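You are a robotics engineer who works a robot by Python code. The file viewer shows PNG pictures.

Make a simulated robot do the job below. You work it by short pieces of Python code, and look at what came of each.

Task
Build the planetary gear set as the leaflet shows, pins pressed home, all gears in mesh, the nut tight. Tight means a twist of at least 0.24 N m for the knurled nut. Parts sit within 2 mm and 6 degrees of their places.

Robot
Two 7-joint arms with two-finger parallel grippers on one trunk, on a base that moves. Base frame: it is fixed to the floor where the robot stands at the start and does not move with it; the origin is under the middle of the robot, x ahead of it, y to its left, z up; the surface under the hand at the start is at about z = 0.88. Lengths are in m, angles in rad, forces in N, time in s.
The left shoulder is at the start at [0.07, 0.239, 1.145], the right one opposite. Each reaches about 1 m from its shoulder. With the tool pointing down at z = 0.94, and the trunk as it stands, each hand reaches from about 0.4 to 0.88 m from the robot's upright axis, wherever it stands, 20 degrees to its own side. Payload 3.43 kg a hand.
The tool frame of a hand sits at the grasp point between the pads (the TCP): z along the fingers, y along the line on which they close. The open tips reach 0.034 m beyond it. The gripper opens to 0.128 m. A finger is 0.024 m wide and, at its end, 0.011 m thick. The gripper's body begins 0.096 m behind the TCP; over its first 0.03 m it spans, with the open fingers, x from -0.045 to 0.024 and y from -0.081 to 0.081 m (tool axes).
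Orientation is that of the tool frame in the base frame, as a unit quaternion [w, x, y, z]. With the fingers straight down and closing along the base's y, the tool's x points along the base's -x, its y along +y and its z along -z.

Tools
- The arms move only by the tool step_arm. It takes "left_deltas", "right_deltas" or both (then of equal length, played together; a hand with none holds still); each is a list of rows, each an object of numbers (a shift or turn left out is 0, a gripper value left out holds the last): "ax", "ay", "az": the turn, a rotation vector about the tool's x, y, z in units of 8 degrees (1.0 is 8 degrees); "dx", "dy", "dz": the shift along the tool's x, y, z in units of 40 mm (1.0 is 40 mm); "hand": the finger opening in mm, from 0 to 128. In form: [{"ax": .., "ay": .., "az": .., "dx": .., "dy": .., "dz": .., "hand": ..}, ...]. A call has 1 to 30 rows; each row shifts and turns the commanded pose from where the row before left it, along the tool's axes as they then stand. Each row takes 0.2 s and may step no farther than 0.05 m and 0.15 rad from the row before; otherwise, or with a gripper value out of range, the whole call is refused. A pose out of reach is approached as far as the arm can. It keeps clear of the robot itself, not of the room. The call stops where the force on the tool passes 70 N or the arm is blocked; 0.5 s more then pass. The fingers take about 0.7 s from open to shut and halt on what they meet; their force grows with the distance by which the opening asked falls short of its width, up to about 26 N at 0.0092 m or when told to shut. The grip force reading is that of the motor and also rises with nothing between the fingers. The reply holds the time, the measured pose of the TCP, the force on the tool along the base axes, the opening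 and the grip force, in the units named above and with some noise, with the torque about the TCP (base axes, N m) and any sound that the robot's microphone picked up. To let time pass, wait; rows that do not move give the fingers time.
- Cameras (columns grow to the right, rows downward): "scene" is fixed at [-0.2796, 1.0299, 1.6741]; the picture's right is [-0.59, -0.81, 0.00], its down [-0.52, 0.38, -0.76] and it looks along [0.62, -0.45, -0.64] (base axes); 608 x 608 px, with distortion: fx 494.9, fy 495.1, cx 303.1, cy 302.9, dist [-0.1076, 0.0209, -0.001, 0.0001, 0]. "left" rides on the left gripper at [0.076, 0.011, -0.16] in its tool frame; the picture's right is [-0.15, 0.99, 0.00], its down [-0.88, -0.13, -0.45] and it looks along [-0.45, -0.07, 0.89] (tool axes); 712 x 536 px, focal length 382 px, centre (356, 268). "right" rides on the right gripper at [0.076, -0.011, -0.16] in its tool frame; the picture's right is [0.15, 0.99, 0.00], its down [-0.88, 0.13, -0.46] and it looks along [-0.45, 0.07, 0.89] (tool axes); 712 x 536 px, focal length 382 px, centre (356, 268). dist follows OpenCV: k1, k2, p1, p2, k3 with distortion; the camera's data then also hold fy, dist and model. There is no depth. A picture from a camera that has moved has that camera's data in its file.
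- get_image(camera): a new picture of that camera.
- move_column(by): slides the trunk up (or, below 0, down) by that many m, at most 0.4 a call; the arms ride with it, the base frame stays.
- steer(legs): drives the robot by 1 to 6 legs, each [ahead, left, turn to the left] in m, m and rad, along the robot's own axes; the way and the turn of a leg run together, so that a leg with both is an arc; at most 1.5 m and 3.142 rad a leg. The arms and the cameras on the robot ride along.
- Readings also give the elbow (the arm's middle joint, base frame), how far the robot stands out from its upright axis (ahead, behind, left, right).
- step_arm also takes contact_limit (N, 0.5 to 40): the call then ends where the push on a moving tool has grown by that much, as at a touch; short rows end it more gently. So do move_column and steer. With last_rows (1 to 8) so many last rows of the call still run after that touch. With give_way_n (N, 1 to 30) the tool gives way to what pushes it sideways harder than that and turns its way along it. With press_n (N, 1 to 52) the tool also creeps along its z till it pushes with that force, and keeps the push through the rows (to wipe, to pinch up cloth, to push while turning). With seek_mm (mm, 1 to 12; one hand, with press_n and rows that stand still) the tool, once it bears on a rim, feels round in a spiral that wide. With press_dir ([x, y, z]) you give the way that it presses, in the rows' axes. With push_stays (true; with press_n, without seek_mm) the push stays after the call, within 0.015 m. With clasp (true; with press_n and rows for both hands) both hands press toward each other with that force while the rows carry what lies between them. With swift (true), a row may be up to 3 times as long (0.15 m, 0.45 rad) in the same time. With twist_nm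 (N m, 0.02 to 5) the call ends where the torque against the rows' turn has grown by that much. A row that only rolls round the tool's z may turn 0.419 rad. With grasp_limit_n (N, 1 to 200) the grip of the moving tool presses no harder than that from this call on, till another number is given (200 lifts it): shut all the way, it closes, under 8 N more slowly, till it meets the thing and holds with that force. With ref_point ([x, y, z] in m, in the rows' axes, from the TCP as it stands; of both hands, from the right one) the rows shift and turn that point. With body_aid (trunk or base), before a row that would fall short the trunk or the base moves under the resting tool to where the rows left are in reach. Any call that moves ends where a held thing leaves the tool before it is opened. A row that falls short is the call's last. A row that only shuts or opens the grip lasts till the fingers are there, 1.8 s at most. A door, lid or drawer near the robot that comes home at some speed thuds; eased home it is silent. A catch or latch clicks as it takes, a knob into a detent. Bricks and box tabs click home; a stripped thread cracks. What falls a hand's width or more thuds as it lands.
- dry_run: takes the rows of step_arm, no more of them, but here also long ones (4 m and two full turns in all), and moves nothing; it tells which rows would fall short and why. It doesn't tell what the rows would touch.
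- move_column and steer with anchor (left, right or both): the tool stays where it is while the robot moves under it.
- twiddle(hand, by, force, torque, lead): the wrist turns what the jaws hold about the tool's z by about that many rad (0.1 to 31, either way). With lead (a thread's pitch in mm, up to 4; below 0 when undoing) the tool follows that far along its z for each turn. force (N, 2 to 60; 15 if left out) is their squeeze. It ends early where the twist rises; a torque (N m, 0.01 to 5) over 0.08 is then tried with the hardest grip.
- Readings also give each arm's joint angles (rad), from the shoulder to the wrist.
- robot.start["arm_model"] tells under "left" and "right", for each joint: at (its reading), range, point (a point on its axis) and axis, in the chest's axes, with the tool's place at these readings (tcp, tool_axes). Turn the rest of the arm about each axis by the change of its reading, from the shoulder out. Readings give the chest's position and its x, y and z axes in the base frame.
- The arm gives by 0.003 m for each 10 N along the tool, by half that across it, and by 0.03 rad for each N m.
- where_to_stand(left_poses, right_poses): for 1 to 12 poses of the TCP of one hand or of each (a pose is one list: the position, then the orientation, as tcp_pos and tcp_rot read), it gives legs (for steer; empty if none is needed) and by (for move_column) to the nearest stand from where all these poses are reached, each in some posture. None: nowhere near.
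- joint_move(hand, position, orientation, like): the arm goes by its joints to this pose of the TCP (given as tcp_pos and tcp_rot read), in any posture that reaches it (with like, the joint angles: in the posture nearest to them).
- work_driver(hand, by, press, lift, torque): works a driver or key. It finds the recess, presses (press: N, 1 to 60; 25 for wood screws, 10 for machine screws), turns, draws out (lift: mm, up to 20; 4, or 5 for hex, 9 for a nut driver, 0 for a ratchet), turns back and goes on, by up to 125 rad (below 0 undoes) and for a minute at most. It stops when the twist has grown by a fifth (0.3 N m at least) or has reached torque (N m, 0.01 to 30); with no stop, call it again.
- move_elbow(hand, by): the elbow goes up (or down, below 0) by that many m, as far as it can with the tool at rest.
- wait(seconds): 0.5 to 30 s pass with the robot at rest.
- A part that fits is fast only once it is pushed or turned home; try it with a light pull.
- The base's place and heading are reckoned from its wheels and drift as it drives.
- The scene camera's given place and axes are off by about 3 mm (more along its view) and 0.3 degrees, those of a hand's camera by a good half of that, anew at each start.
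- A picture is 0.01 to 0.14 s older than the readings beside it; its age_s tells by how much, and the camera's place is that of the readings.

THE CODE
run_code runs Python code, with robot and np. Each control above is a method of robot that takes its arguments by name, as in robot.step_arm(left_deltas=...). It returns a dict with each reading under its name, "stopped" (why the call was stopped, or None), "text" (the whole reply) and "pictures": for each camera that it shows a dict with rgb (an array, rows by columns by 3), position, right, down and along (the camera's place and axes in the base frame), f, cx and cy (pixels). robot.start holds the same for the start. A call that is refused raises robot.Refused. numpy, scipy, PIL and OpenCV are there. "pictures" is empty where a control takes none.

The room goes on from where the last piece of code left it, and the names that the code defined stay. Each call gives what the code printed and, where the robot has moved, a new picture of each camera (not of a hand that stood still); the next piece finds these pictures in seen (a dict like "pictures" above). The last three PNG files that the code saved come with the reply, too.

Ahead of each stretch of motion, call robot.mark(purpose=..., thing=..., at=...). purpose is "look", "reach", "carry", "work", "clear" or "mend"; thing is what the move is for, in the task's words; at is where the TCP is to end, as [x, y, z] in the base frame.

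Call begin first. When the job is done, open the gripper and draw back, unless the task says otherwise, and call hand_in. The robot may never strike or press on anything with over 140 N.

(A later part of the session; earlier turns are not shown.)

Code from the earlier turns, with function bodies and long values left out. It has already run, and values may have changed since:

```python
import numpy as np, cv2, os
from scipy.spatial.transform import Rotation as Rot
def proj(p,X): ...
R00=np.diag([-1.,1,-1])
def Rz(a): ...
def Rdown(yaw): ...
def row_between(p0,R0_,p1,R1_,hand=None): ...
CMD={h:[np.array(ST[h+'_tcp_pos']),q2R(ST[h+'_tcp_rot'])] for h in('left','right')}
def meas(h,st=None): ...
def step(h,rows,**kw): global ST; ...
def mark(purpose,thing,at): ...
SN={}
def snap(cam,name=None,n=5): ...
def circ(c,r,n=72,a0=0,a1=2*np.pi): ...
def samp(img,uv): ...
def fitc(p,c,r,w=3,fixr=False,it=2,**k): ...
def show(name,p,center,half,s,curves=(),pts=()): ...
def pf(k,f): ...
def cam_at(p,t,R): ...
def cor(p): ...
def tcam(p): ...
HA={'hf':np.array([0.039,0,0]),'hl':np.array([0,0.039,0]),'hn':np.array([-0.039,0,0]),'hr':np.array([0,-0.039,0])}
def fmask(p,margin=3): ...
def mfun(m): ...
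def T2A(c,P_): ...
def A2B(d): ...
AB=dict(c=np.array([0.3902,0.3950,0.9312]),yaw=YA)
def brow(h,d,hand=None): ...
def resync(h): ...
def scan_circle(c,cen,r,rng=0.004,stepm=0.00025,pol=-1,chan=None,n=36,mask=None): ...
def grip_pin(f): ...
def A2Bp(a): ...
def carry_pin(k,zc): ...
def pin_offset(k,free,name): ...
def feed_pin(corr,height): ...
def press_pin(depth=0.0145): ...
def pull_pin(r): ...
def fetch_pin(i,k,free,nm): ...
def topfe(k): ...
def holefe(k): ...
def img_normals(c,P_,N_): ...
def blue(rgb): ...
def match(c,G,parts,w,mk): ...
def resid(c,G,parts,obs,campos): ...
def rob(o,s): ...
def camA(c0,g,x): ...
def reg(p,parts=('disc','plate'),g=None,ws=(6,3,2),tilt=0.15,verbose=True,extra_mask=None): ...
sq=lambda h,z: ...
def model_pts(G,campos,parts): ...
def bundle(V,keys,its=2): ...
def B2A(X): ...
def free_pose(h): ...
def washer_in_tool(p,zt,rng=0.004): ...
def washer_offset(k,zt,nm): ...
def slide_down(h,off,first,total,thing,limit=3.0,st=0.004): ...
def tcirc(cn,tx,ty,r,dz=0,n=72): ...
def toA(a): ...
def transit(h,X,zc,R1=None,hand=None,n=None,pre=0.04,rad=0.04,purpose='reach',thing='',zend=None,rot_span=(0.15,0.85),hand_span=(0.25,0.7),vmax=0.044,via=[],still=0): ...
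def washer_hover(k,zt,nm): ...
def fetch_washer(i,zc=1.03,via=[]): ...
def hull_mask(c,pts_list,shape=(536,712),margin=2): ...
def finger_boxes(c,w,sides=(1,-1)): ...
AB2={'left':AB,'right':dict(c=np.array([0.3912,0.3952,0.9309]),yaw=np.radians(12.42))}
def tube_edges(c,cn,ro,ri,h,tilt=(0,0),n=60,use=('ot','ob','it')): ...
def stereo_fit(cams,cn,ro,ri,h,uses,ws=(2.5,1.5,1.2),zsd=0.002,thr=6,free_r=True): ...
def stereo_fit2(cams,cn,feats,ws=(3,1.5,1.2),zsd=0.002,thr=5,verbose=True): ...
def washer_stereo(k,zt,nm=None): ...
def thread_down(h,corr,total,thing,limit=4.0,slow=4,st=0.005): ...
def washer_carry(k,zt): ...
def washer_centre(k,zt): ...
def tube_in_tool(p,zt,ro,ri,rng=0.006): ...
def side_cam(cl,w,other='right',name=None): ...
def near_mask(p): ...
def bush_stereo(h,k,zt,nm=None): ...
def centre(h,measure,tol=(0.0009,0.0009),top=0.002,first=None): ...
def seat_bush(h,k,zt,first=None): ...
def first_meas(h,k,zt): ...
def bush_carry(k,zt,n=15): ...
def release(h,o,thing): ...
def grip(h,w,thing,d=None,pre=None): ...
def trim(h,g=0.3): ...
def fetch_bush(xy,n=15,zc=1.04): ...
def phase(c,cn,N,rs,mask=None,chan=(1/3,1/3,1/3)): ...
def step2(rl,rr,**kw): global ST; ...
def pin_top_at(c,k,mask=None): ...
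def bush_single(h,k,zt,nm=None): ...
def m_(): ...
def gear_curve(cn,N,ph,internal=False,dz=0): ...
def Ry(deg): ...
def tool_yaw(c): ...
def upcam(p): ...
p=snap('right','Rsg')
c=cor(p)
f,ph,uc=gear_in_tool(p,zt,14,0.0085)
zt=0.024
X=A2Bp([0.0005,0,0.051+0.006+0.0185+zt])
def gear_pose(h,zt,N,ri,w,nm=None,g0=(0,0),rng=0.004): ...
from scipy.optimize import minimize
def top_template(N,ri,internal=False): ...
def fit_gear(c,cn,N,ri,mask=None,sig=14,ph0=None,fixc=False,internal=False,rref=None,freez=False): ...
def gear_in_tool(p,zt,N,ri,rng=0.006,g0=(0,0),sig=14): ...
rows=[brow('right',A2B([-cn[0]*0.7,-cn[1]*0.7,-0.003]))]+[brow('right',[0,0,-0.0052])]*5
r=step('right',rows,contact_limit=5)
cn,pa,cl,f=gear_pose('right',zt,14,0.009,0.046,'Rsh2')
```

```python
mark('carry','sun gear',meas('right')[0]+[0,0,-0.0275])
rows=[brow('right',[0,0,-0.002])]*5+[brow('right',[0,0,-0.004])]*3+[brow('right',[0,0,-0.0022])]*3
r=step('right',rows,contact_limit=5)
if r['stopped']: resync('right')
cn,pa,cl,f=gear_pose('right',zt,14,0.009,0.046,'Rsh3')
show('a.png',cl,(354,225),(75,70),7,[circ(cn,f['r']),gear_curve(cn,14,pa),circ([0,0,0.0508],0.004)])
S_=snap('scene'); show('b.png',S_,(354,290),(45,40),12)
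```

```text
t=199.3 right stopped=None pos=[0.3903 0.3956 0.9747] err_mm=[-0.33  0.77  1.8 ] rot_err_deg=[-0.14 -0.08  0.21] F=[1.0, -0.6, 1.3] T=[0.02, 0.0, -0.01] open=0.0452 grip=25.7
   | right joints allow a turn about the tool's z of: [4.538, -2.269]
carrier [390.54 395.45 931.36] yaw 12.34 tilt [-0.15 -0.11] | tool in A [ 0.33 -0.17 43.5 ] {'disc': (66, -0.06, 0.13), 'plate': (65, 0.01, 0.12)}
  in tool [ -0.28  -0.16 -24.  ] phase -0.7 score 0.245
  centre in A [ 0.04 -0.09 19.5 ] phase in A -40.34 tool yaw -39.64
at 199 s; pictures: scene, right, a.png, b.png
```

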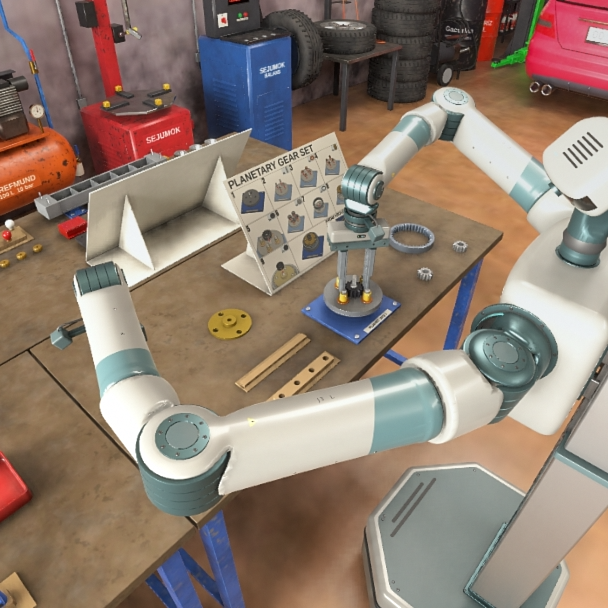

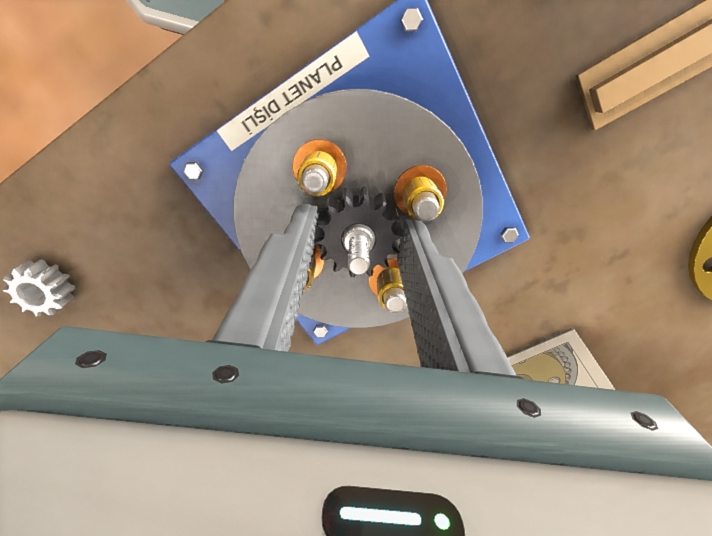

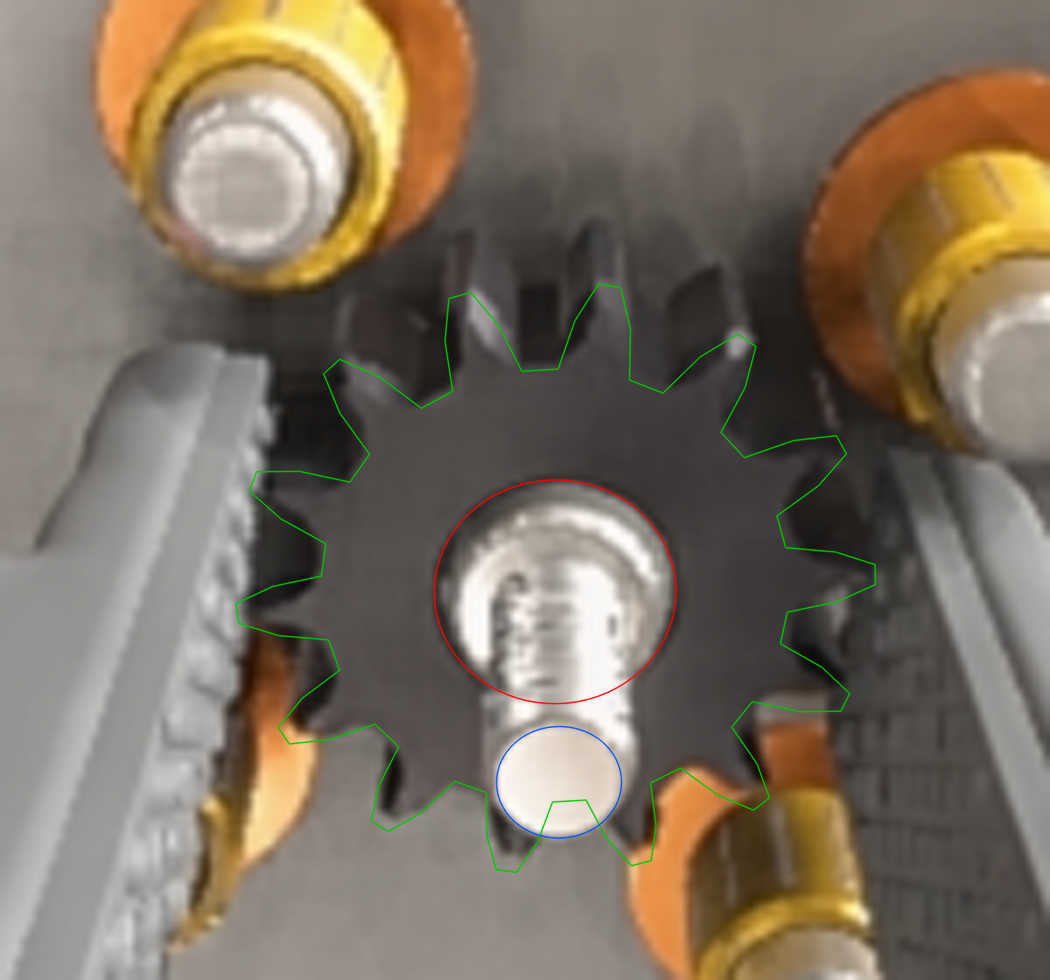

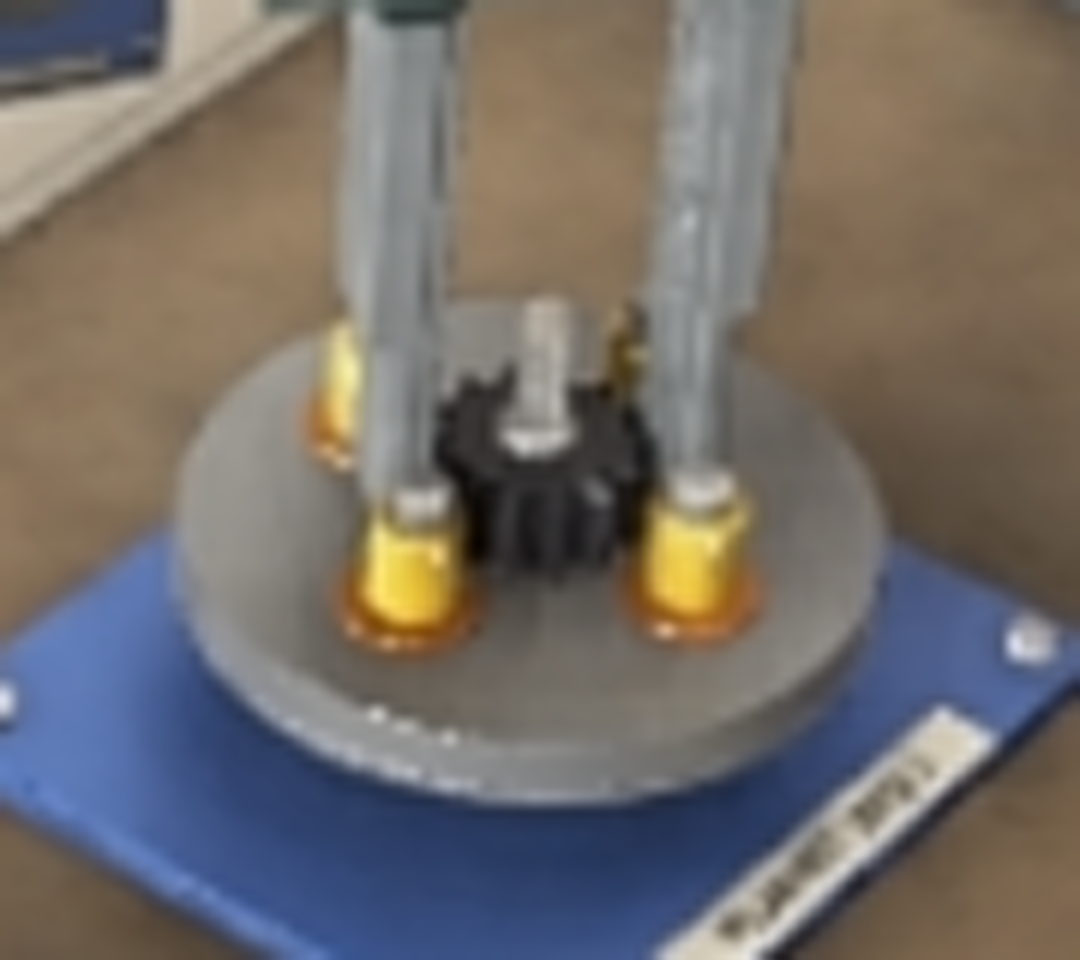

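```python
release('right',53,'sun gear')
p=snap('right'); p['open']=0.053; c=reg(p,g=AB2['right']); cn,PHS,s=fit_gear(c,[0,0,0.0187],14,0.009,mask=mfun(near_mask(p))); print('sun',cn*1e3,PHS,s)
ZP=0.8967
def fetch_planet(h,xy,yaw,zc,n,via=[]):
    X=np.r_[xy,0.9205]
    transit(h,X,zc,R1=Rdown(AB['yaw']+np.radians(yaw)),hand=54,n=n,thing='planet gear',zend=0.975,rad=0.03,rot_span=(0.25,0.8),via=via)
    return look_planet(h)
def look_planet(h):
    p=snap(h); p['open']=0.054; c=cor(p); zt=c['t'][2]-ZP; print(c['t'],zt)
    f,ph,uc=gear_in_tool(p,zt,12,0.0097,sig=22)
    show('a.png',uc,(356,235),(70,60),7,[circ(f['c'],f['r']),gear_curve(f['c'],12,ph)])
    return zt,f['c'],ph
zt,cn,ph=fetch_planet('right',[0.3758,0.1514],-25.8,1.04,13)
```

```text
t=200.1 right stopped=None pos=[0.39   0.3952 0.9733] err_mm=[-0.63  0.37  0.4 ] rot_err_deg=[-0.   -0.    0.21] F=[-0.1, -0.2, 0.4] T=[-0.01, 0.0, 0.03] open=0.0534 grip=0.1
   | right joints allow a turn about the tool's z of: [4.538, -2.269]
carrier [389.9  394.9  931.52] yaw 12.36 tilt [-0.13 -0.08] | tool in A [-0.1  -0.08 41.8 ] {'disc': (66, -0.06, 0.14), 'plate': (64, 0.01, 0.12)}
sun [ 0.3979 -0.2274 18.7   ] 11.979771781137606 0.25034752253553944
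t=203.2 right stopped=None pos=[0.3772 0.15   0.9202] err_mm=[ 1.4 -1.4 -0.3] rot_err_deg=[-0.01 -0.11  0.2 ] F=[-0.2, -0.2, -0.1] T=[-0.02, 0.0, -0.01] open=0.0534 grip=0.1
   | right joints allow a turn about the tool's z of: [4.189, -1.745]
[0.3775 0.1502 0.9206] 0.023880506372479626
  in tool [ -1.26   0.58 -23.88] phase -15.81 score 0.325
at 203 s; pictures: scene, right, a.png
```

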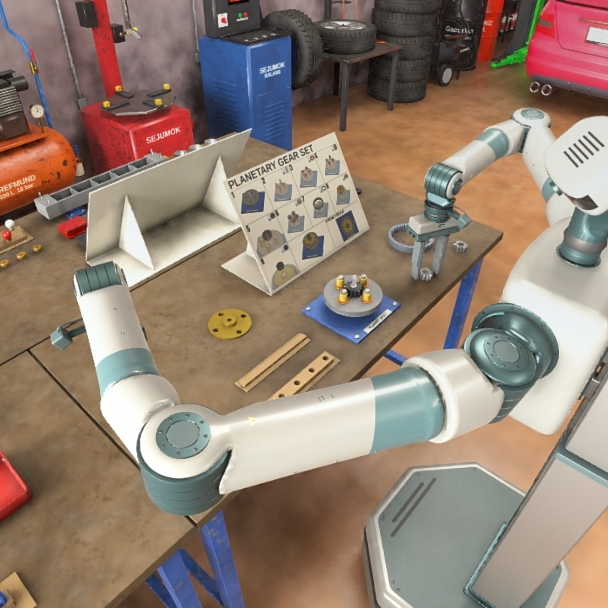

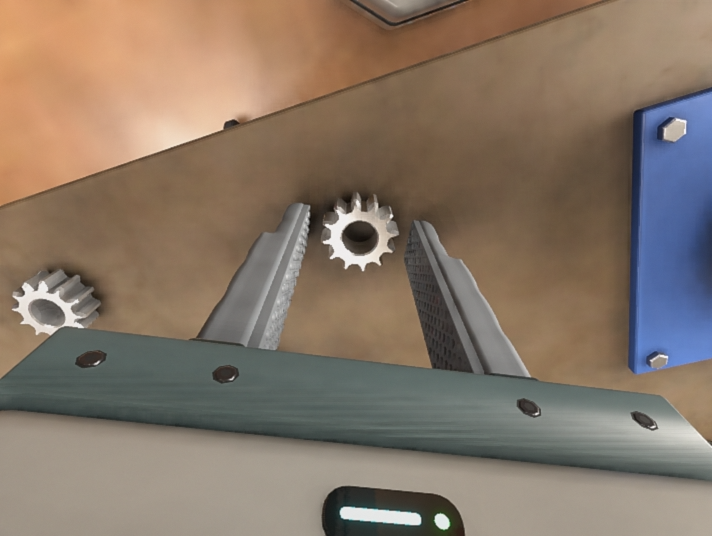

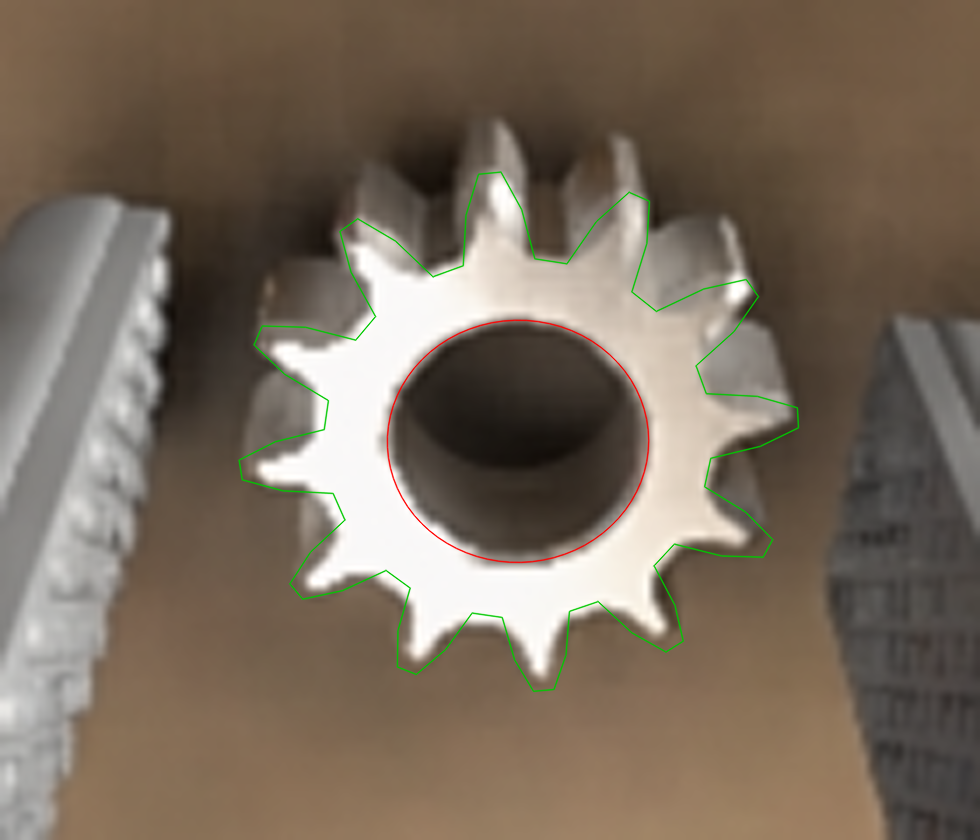

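```python
ANG={'hf':0,'hl':90,'hn':180,'hr':270}
def wrap(a,p): return (a+p/2)%p-p/2
def want_phase(k,phs):
    a=ANG[k]; fs=(a-phs)*14/360; return wrap(a+180-(0.5-fs)*30,30)
def cyl(cn,r,h): return np.vstack([circ(cn,r,24),circ(np.array(cn)-[0,0,h],r,24)])
def posts_mask(c):
    return hull_mask(c,[cyl([0,0,0.051],0.005,0.03)]+[cyl(HA[k]+[0,0,0.031],0.0065,0.012) for k in HA]+[cyl(HA[k]+[0,0,0.0225],0.009,0.004) for k in HA],margin=1)
def planet_measure(h,k,zt,nm=None,show_=True):
    global PHS
    p=snap(h,nm); p['open']=0.039; cl=reg(p,g=AB2[h]); f,ph,uc=gear_in_tool(p,zt,12,0.0097,rng=0.003,sig=22)
    cn=T2A(cl,R00.T@f['c'])[0]; pa=ph+tool_yaw(cl)
    m=fmask(p,0)|hull_mask(cl,[cyl(cn,0.021,0.016)],margin=0)|posts_mask(cl)
    _,phs,s=fit_gear(cl,[0,0,0.0187],14,0.009,mask=mfun(m),fixc=True,ph0=PHS,rref=0.0145)
    dph=wrap(want_phase(k,phs)-pa,30)
    off=cn-HA[k]-[0,0,0.016+0.0225]
    print('  planet off',np.round(off*1e3,2),'phase',round(wrap(pa,30),2),'sun',round(phs,2),round(s,2),'turn needed',round(dph,2))
    if show_: show('a.png',cl,(cn+[0,0,0.0187])/2,(105,105),5,[gear_curve(cn,12,pa),gear_curve([0,0,0.0187],14,phs),circ(HA[k]+[0,0,0.031],0.0045),circ(cn,0.0097)])
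    return off,dph,phs,cl
def carry_planet(h,k,zt,yaw,via,n):
    X=A2Bp(HA[k]+[0,0,0.031+0.007+0.016+zt])
    transit(h,X,0.99,R1=Rdown(AB['yaw']+np.radians(yaw)),n=n,purpose='carry',thing='planet gear',zend=1.03,via=[A2Bp([via[0],via[1],0.099])],rad=0.035,still=1,rot_span=(0.1,0.8))
PHS=11.5
r=grip('right',0,'planet gear'); trim('right',0.5); print(r['right_opening'])
assert 0.036<r['right_opening']<0.043
carry_planet('right','hf',zt,want_phase('hf',PHS)-15,(0.03,-0.10),12)
off,dph,phs,cl=planet_measure('right','hf',zt,'RpA')
```

```text
t=203.8 right stopped=None pos=[0.3772 0.15   0.9201] err_mm=[ 1.4 -1.4 -0.4] rot_err_deg=[-0.01 -0.11  0.2 ] F=[-1.1, -1.1, 2.6] T=[-0.01, 0.02, 0.0] open=0.0394 grip=25.5
   | right joints allow a turn about the tool's z of: [4.189, -1.745]
0.0394
t=206.7 right stopped=None pos=[0.4274 0.4036 1.0091] err_mm=[-0.98 -0.04  0.22] rot_err_deg=[0.   0.   0.11] F=[0.2, -0.3, -1.8] T=[-0.05, -0.01, 0.0] open=0.0394 grip=25.9
   | right joints allow a turn about the tool's z of: [5.061, -1.571]
carrier [389.76 394.43 930.78] yaw 12.22 tilt [-0.04  0.01] | tool in A [38.65  0.62 78.72] {'disc': (70, -0.11, 0.12), 'plate': (58, 0.11, 0.12)}
  in tool [ -0.91  -0.12 -23.88] phase -14.27 score 0.28
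  planet off [-1.26  0.72 16.34] phase 2.73 sun 11.79 0.22 turn needed -1.49
at 207 s; pictures: scene, right, a.png
```

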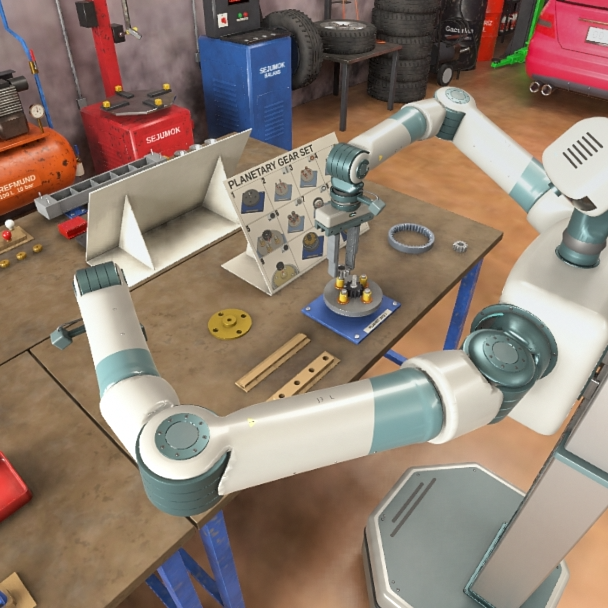

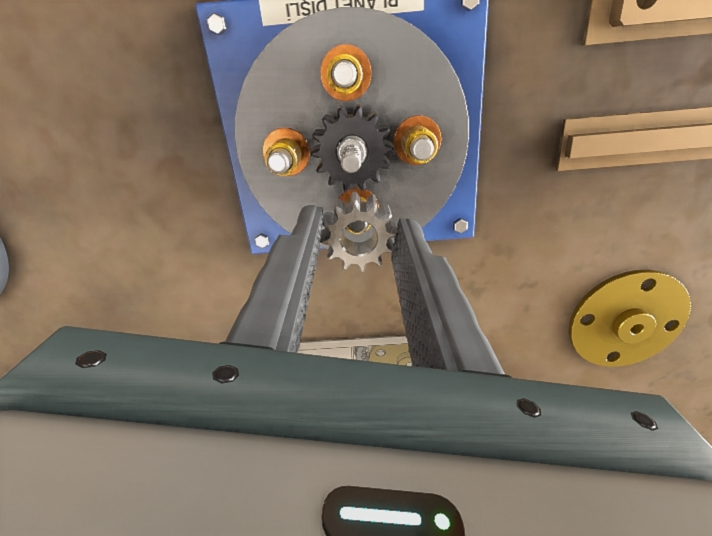

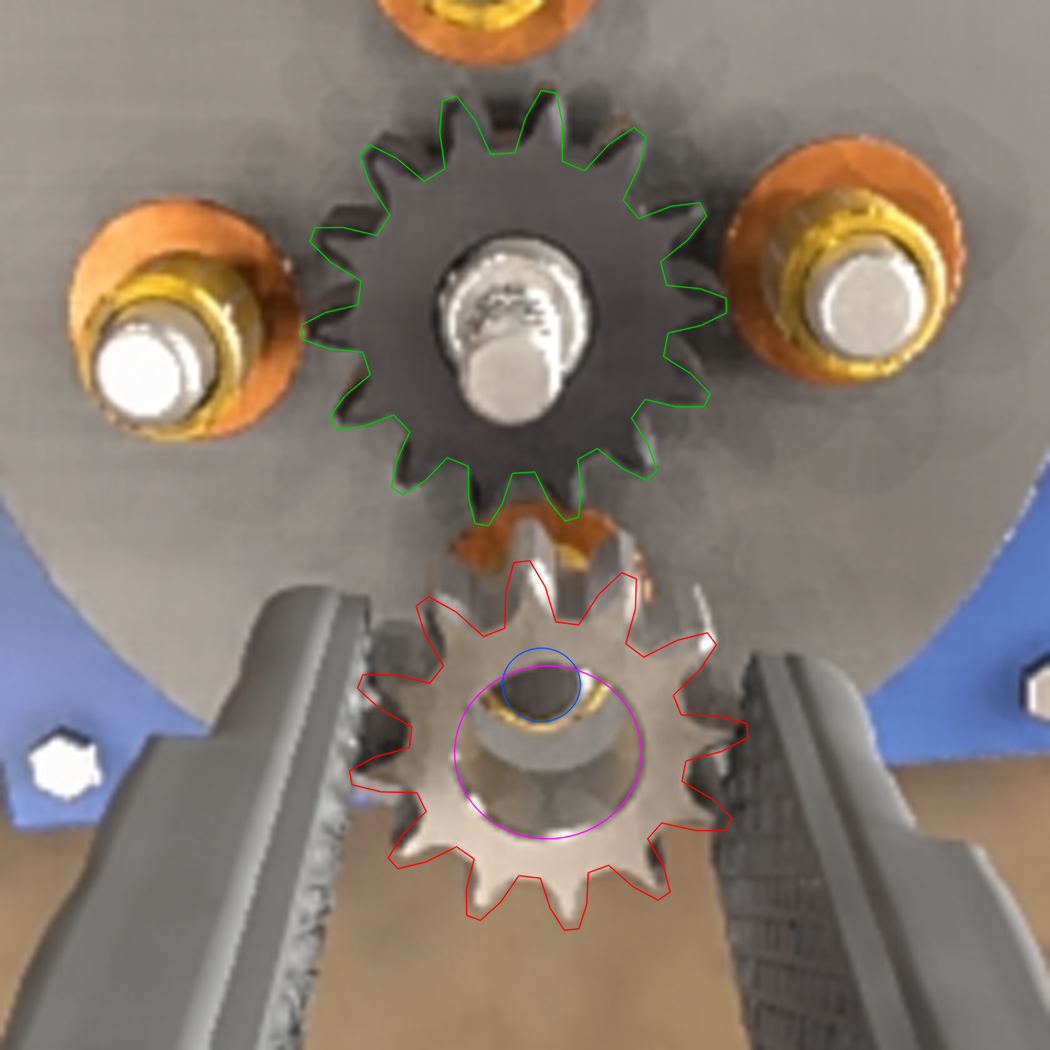

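```python
def slant(h,d,turn,n,thing,limit=5,still=0):
    p,R=CMD[h]; mark('carry',thing,meas(h)[0]+A2B(d)); rows=[]
    for i in range(n):
        lat=[0.6,0.4][i] if i<2 else 0
        p1=p+A2B([d[0]*lat,d[1]*lat,d[2]/n]); R1_=Rz(np.radians(turn*lat))@R
        rows.append(row_between(p,R,p1,R1_)); p,R=p1,R1_
    r=step(h,rows+[dict(dz=0)]*still,**({'contact_limit':limit} if limit else {}))
    if r['stopped']: resync(h)
    return r
BR=np.array([0.0002,0,-0.0007])
o=off+BR
slant('right',[-o[0],-o[1],-(o[2]-0.0028)],-0.8,4,'planet gear')
off,dph,phs,cl=planet_measure('right','hf',zt,'RpA2')
```

```text
t=208.0 right stopped=None pos=[0.4293 0.4046 0.9979] err_mm=[-0.27  1.43  1.86] rot_err_deg=[-0.23  0.12  0.11] F=[-0.9, -0.3, -1.1] T=[-0.03, 0.01, 0.01] open=0.0394 grip=26.3
   | right joints allow a turn about the tool's z of: [5.061, -1.571]
carrier [390.78 395.17 931.78] yaw 12.23 tilt [-0.08 -0.02] | tool in A [39.78  0.7  65.5 ] {'disc': (69, -0.13, 0.13), 'plate': (58, 0.11, 0.12)}
  in tool [ -1.01  -0.05 -23.88] phase -14.82 score 0.286
  planet off [-0.22  0.86  3.12] phase 1.34 sun 11.85 0.19 turn needed -0.17
at 208 s; pictures: scene, right, a.png
```

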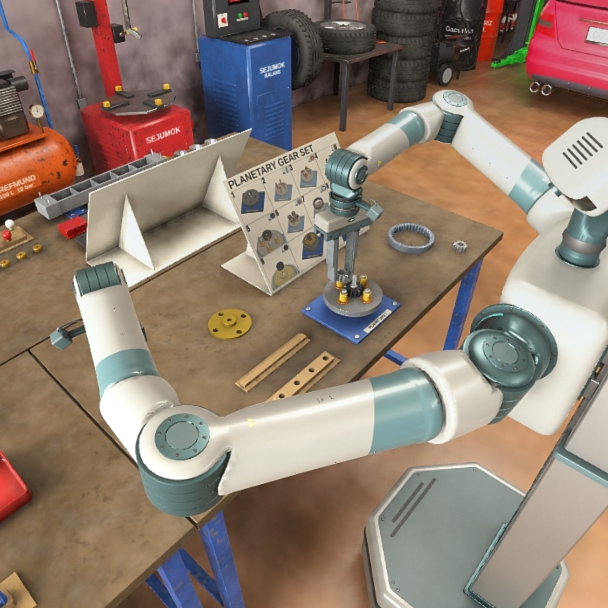

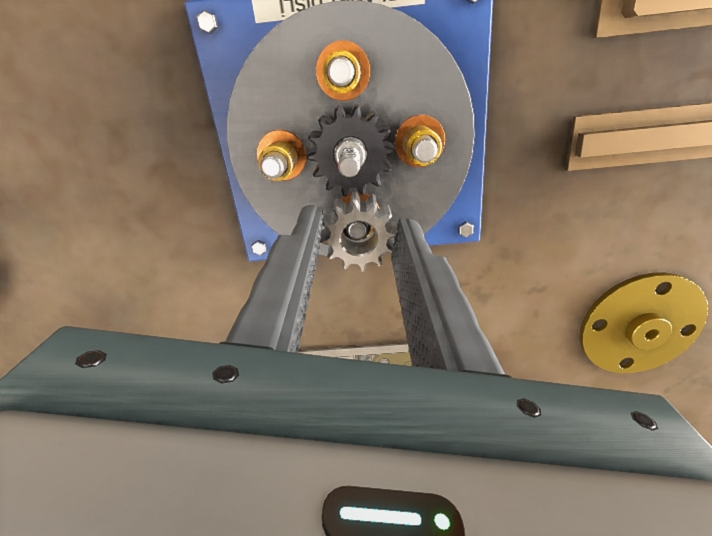

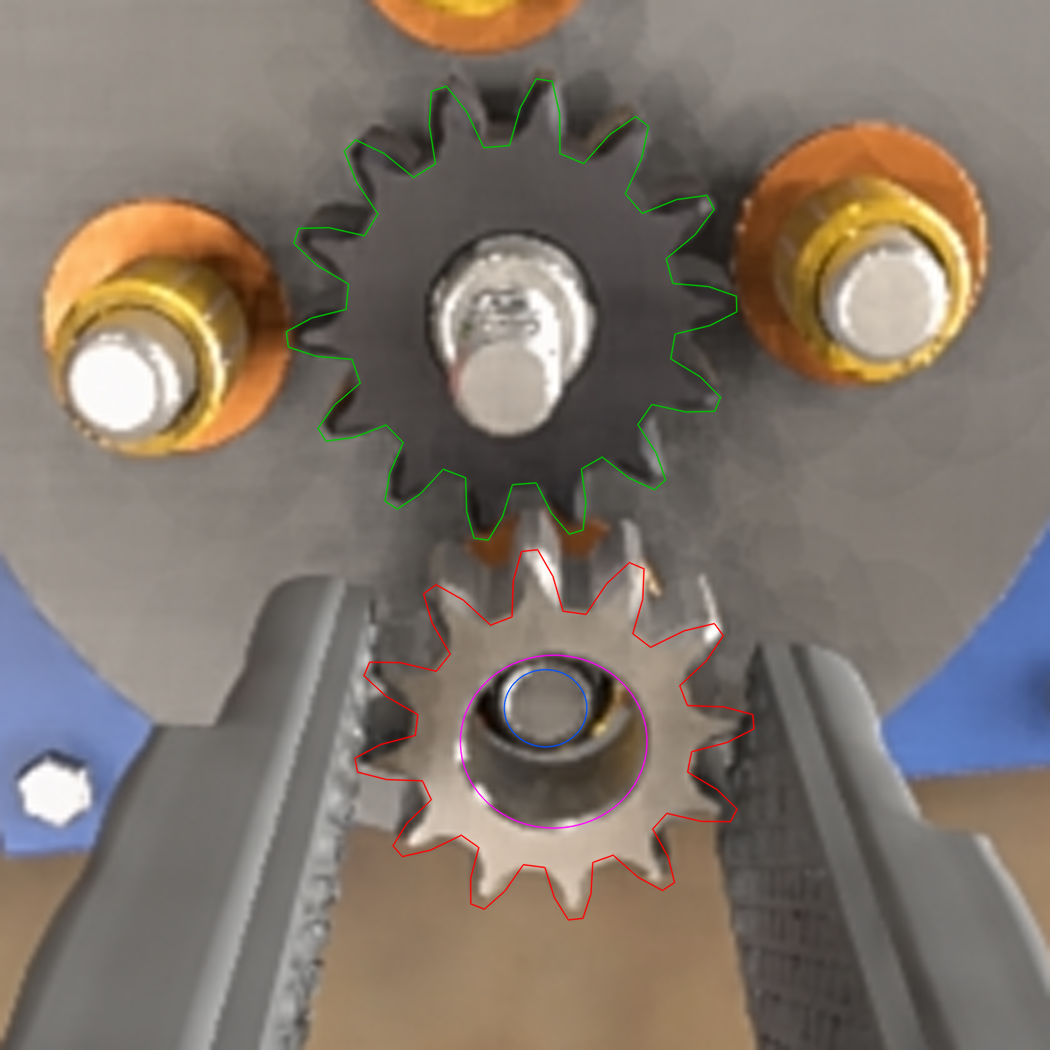

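```python
def mesh_down(h,corr,turn,total,thing,limit=5):
    p,R=CMD[h]; mark('carry',thing,meas(h)[0]+A2B([corr[0],corr[1],-total]))
    rows=[row_between(p,R,p+A2B([corr[0],corr[1],-0.001]),Rz(np.radians(turn))@R)]
    rest=total-0.001-0.0016*5; n=int(np.ceil(rest/0.0035))
    rows+=[brow(h,[0,0,-0.0016])]*5+[brow(h,[0,0,-rest/n])]*n
    r=step(h,rows,contact_limit=limit)
    if r['stopped']: resync(h)
    return r
r=mesh_down('right',[-0.0002,-0.0006],0,0.0024+0.020+0.0008,'planet gear')
off,dph,phs,cl=planet_measure('right','hf',zt,'RpA3')
```

```text
t=210.7 right stopped=None pos=[0.4269 0.4024 0.9755] err_mm=[-2.6  -0.14  2.66] rot_err_deg=[-0.   -0.11  0.11] F=[0.6, 0.9, 2.0] T=[0.11, -0.08, -0.05] open=0.0394 grip=26.3
   | right joints allow a turn about the tool's z of: [4.887, -1.571]
carrier [389.89 394.2  931.75] yaw 12.24 tilt [-0.07 -0.02] | tool in A [39.21 -0.11 43.84] {'disc': (67, -0.11, 0.13), 'plate': (55, 0.01, 0.12)}
  in tool [ -0.81  -0.16 -23.88] phase -15.67 score 0.258
  planet off [ -0.53  -0.06 -18.54] phase 0.49 sun 11.82 0.2 turn needed 0.72
at 211 s; pictures: scene, right, a.png
```

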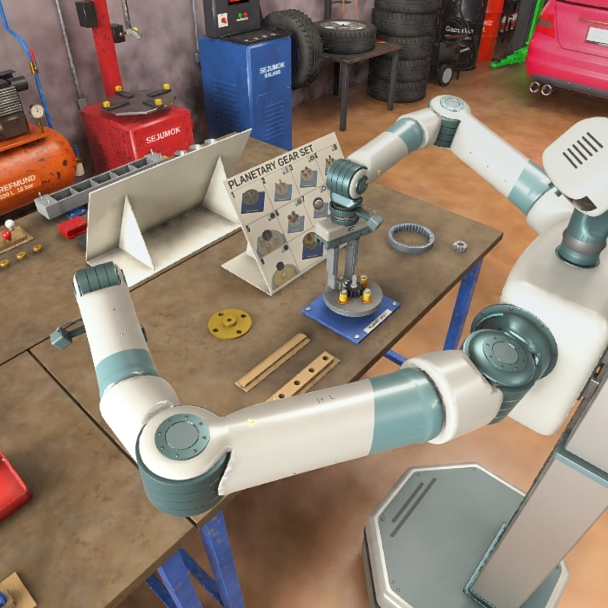

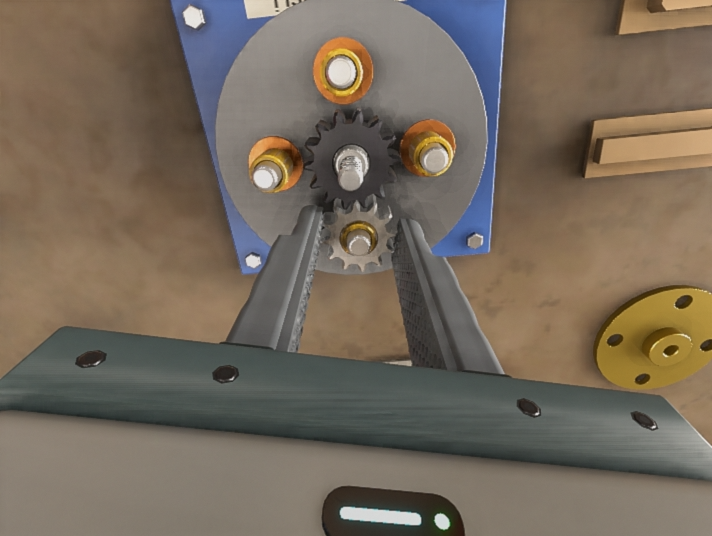

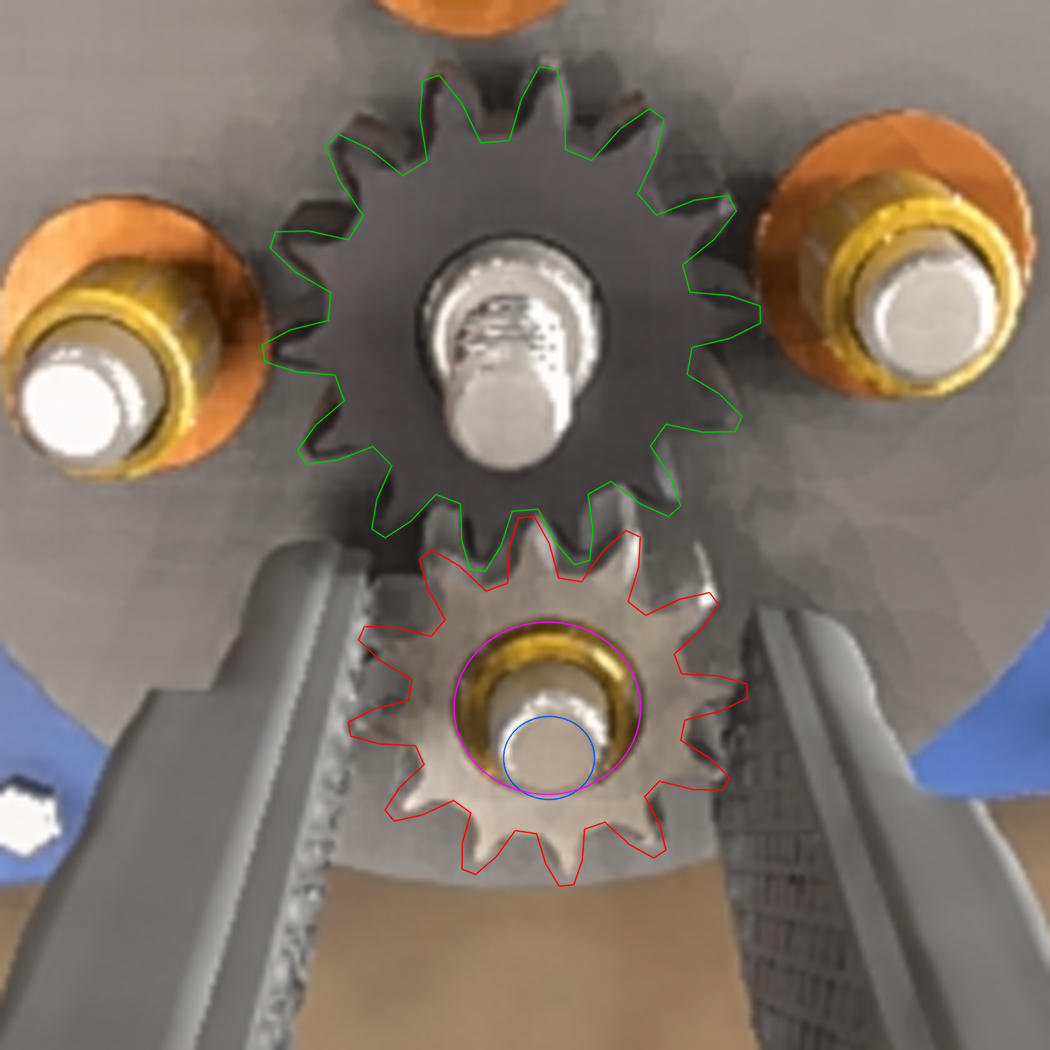

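```python
release('right',46,'planet gear')
p=snap('right'); p['open']=0.046; c=reg(p,g=AB2['right']); m=fmask(p,0)|posts_mask(c)
_,PHS,s=fit_gear(c,[0,0,0.0187],14,0.009,mask=mfun(m),fixc=True,ph0=PHS,rref=0.0145); print('sun',PHS)
print(fit_gear(c,HA['hf']+[0,0,0.0187],12,0.0097,mask=mfun(m),sig=22))
zt,cn,ph=fetch_planet('right',[0.4076,-0.0302],-10.9,1.035,16)
assert np.abs(cn[:2]).max()<0.004 and abs(wrap(ph-15,30))<4
r=grip('right',0,'planet gear'); trim('right',0.4)
assert 0.036<r['right_opening']<0.043
carry_planet('right','hn',zt,want_phase('hn',PHS)-15,(-0.045,-0.10),15)
off,dph,phs,cl=planet_measure('right','hn',zt,'RpB')
```

```text
t=211.4 right stopped=None pos=[0.429  0.4024 0.9747] err_mm=[-0.5  -0.14  1.86] rot_err_deg=[-0.   -0.11  0.11] F=[0.2, 0.2, -0.4] T=[0.0, 0.01, 0.01] open=0.0457 grip=0.0
   | right joints allow a turn about the tool's z of: [4.887, -1.571]
carrier [390.67 394.1  931.26] yaw 12.19 tilt [-0.06 -0.03] | tool in A [39.11 -0.16 42.7 ] {'disc': (68, -0.1, 0.13), 'plate': (55, 0.12, 0.13)}
sun 11.25892857142857
(array([0.0394, 0.0001, 0.0187]), np.float64(0.870523370854495), np.float64(0.30148564198428207))
t=215.9 right stopped=None pos=[ 0.4073 -0.0277  0.9202] err_mm=[-0.3  2.5 -0.3] rot_err_deg=[0.11 0.12 0.  ] F=[-0.2, -0.1, 0.9] T=[-0.02, -0.01, -0.01] open=0.0543 grip=0.0
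   | right joints allow a turn about the tool's z of: [5.061, -0.873]
[ 0.4072 -0.0277  0.9201] 0.023391191746666484
  in tool [  0.38  -2.   -23.39] phase -15.48 score 0.333
t=217.1 right stopped=None pos=[ 0.4073 -0.0275  0.9201] err_mm=[-0.3  2.7 -0.4] rot_err_deg=[ 0.12 -0.11  0.  ] F=[0.5, -0.2, 2.3] T=[-0.07, -0.01, -0.02] open=0.0393 grip=26.1
   | right joints allow a turn about the tool's z of: [5.061, -0.873]
t=221.4 right stopped=None pos=[0.3521 0.3857 1.0099] err_mm=[-0.12 -1.06  1.51] rot_err_deg=[-0.   -0.23  0.41] F=[0.9, -0.1, -0.4] T=[-0.01, 0.0, 0.01] open=0.0393 grip=26.5
   | right joints allow a turn about the tool's z of: [5.061, -1.92]
carrier [390.73 394.34 931.16] yaw 12.38 tilt [-0.09 -0.09] | tool in A [-39.1   -0.39  78.84] {'disc': (54, -0.13, 0.25), 'plate': (50, 0.13, 0.24)}
  in tool [  0.67   0.06 -23.39] phase -15.44 score 0.298
  planet off [ 0.64 -0.46 16.95] phase 1.93 sun 11.3 0.19 turn needed -0.11
at 221 s; pictures: scene, right, a.png
```

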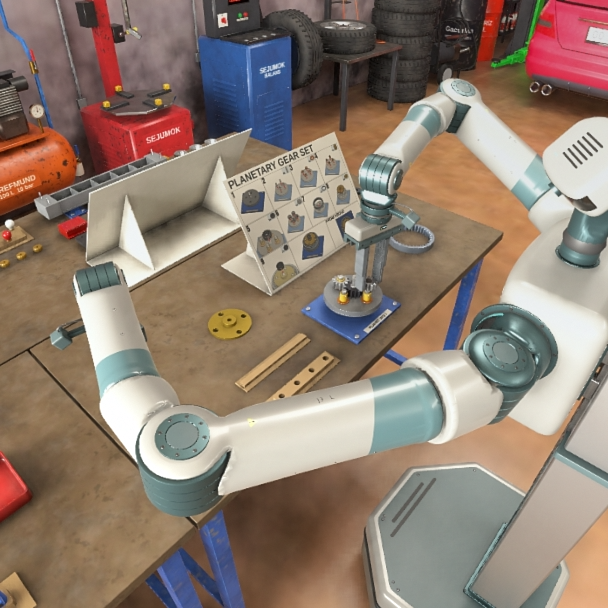

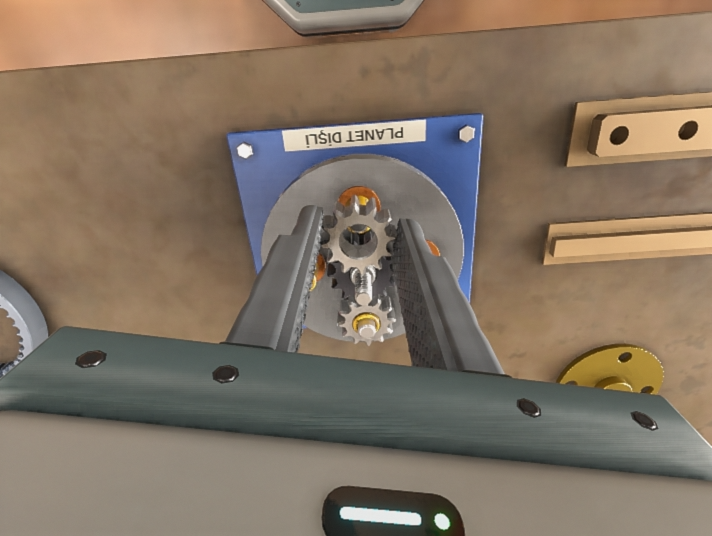

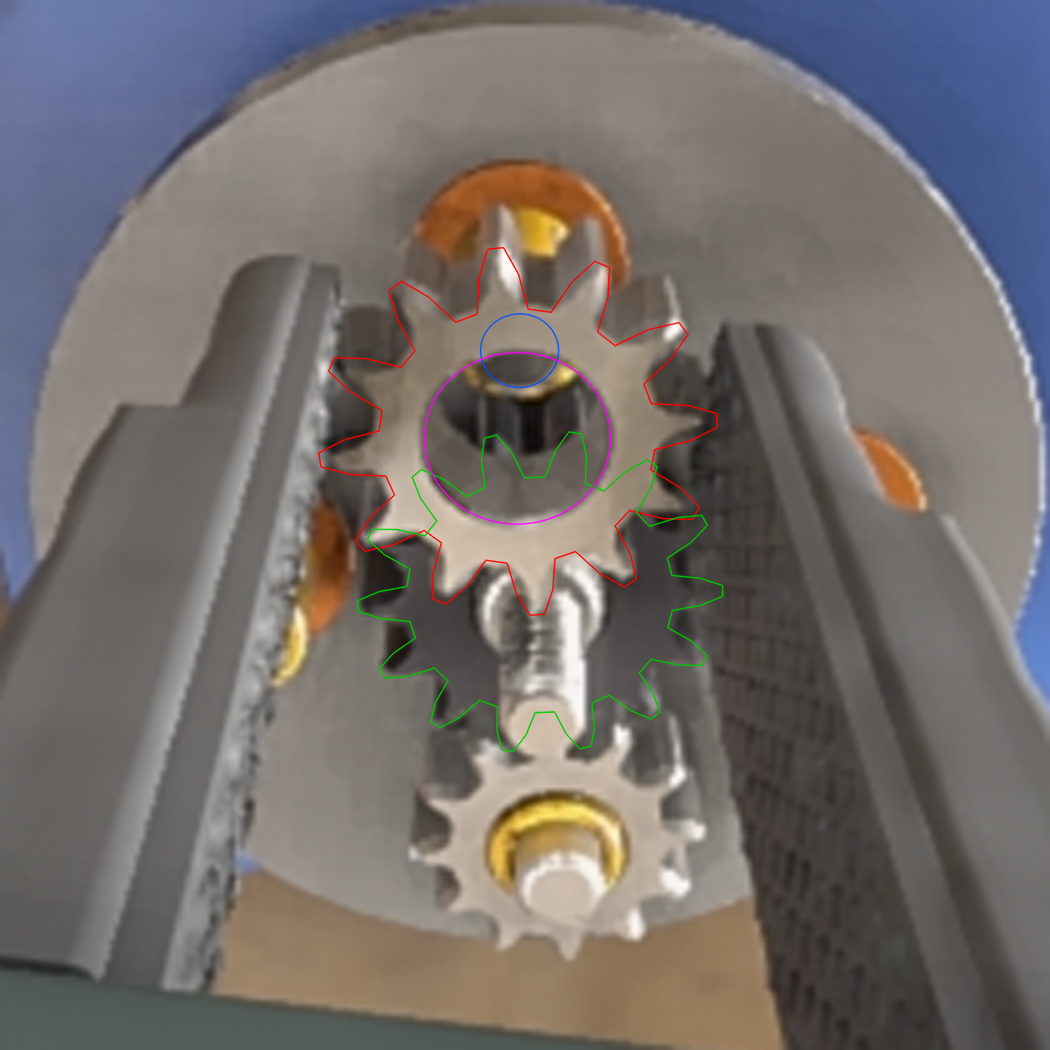

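```python
PT=np.array([0.0003,0,0])
o=off+BR-PT
slant('right',[-o[0],-o[1],-(o[2]-0.0028)],0,4,'planet gear')
off,dph,phs,cl=planet_measure('right','hn',zt,'RpB2')
o=off+BR-PT
if np.abs(o[:2]).max()<0.0012 and abs(dph)<2:
    r=mesh_down('right',-0.75*o,0.5*dph,o[2]+0.020+0.0006,'planet gear')
    off,dph,phs,cl=planet_measure('right','hn',zt,'RpB3')
```

```text
t=222.7 right stopped=None pos=[0.3504 0.3872 0.9964] err_mm=[-1.2   0.11  1.46] rot_err_deg=[-0.   -0.23  0.41] F=[0.1, -0.2, -0.8] T=[-0.03, -0.01, 0.02] open=0.0393 grip=26.2
   | right joints allow a turn about the tool's z of: [5.061, -1.92]
carrier [391.12 394.59 931.32] yaw 12.45 tilt [-0.12 -0.1 ] | tool in A [-40.34   0.63  64.74] {'disc': (51, -0.13, 0.13), 'plate': (50, 0.11, 0.24)}
  in tool [  0.63   0.16 -23.39] phase -15.19 score 0.303
  planet off [-0.61  0.67  2.85] phase 2.11 sun 12.92 0.2 turn needed -2.18
at 223 s; pictures: scene, right, a.png
```

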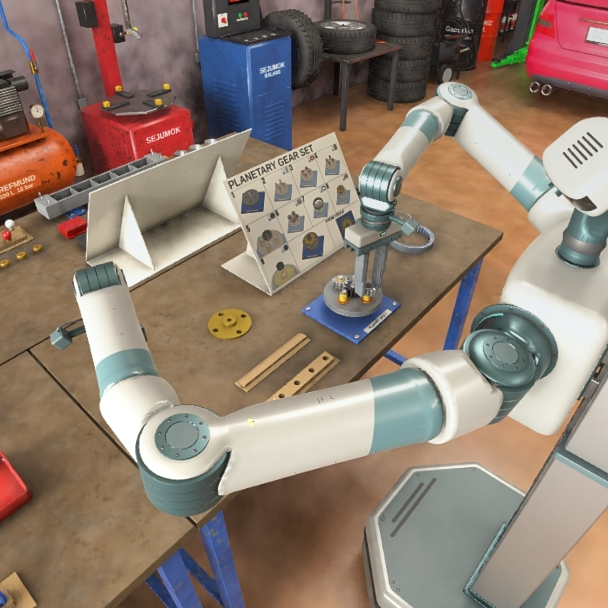

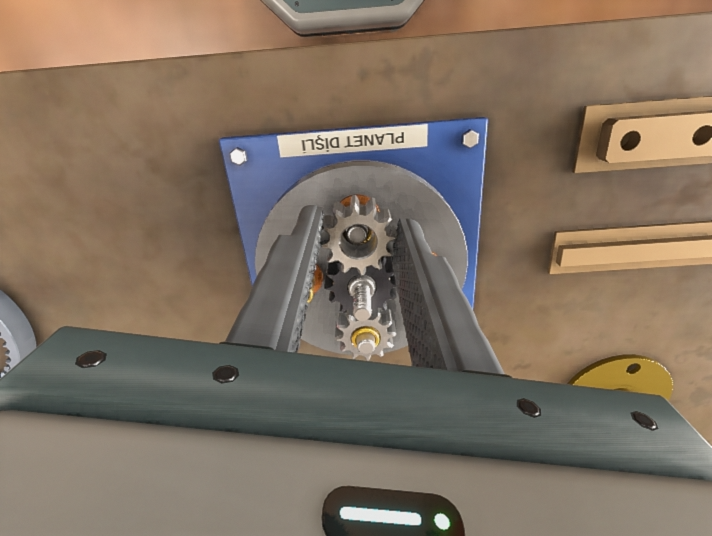

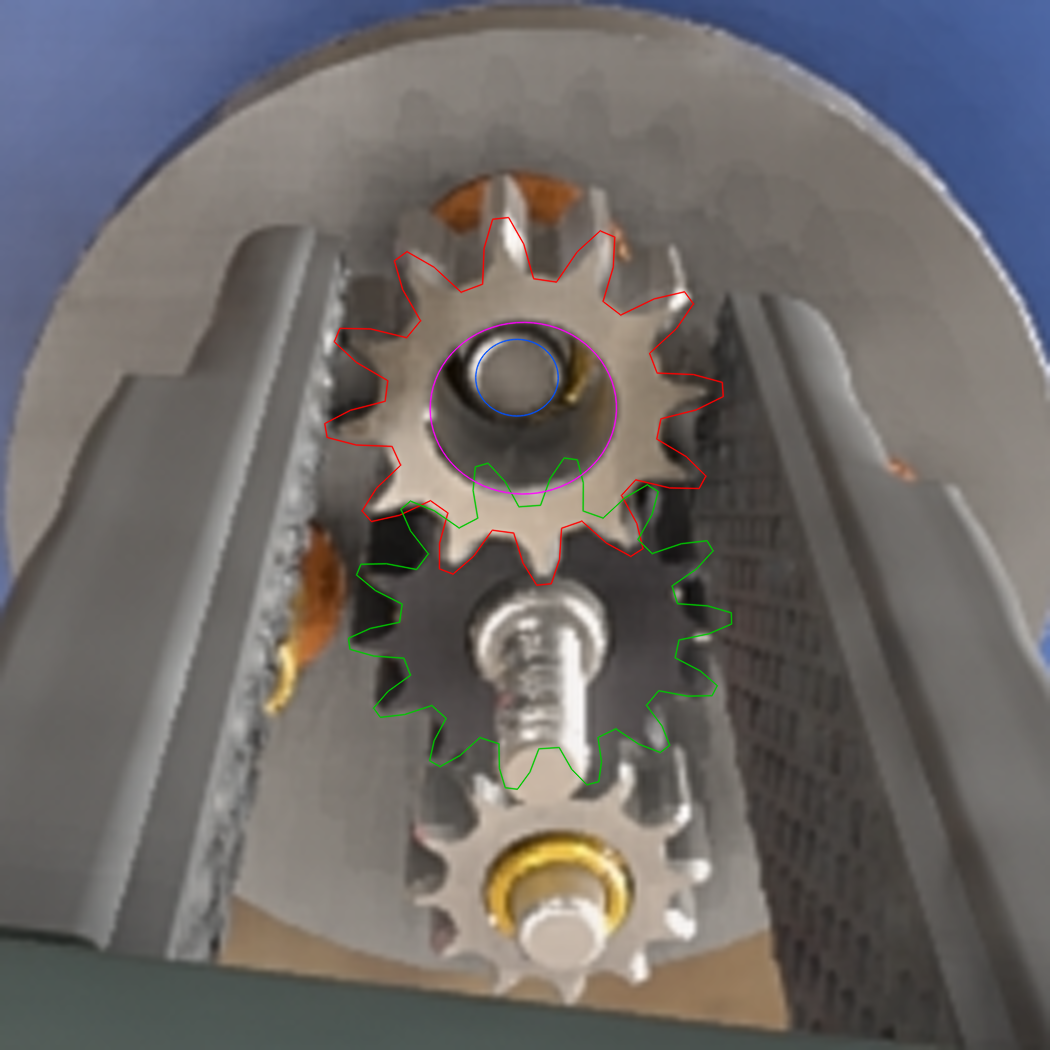

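```python
r=mesh_down('right',[0.0004,-0.0005],-0.4,0.0022+0.020+0.0006,'planet gear')
print(planet_measure('right','hn',zt)[:3])
```

```text
t=225.1 right stopped=None pos=[0.3517 0.3875 0.9737] err_mm=[-0.39  0.81  1.56] rot_err_deg=[-0.23 -0.11  0.35] F=[0.1, -0.2, 0.9] T=[-0.04, 0.02, 0.03] open=0.0393 grip=25.7
   | right joints allow a turn about the tool's z of: [5.061, -1.92]
carrier [390.5  395.13 930.97] yaw 12.41 tilt [-0.12 -0.09] | tool in A [-39.39   0.58  43.03] {'disc': (54, -0.13, 0.14), 'plate': (49, 0.13, 0.23)}
  in tool [  0.9   -0.29 -23.39] phase -14.61 score 0.276
  planet off [  0.44   0.09 -18.86] phase 2.28 sun 10.5 0.19 turn needed 0.47
(array([ 0.0004,  0.0001, -0.0189]), np.float64(0.4662660182172971), np.float64(10.50223214285714))
at 225 s; pictures: scene, right, a.png
```

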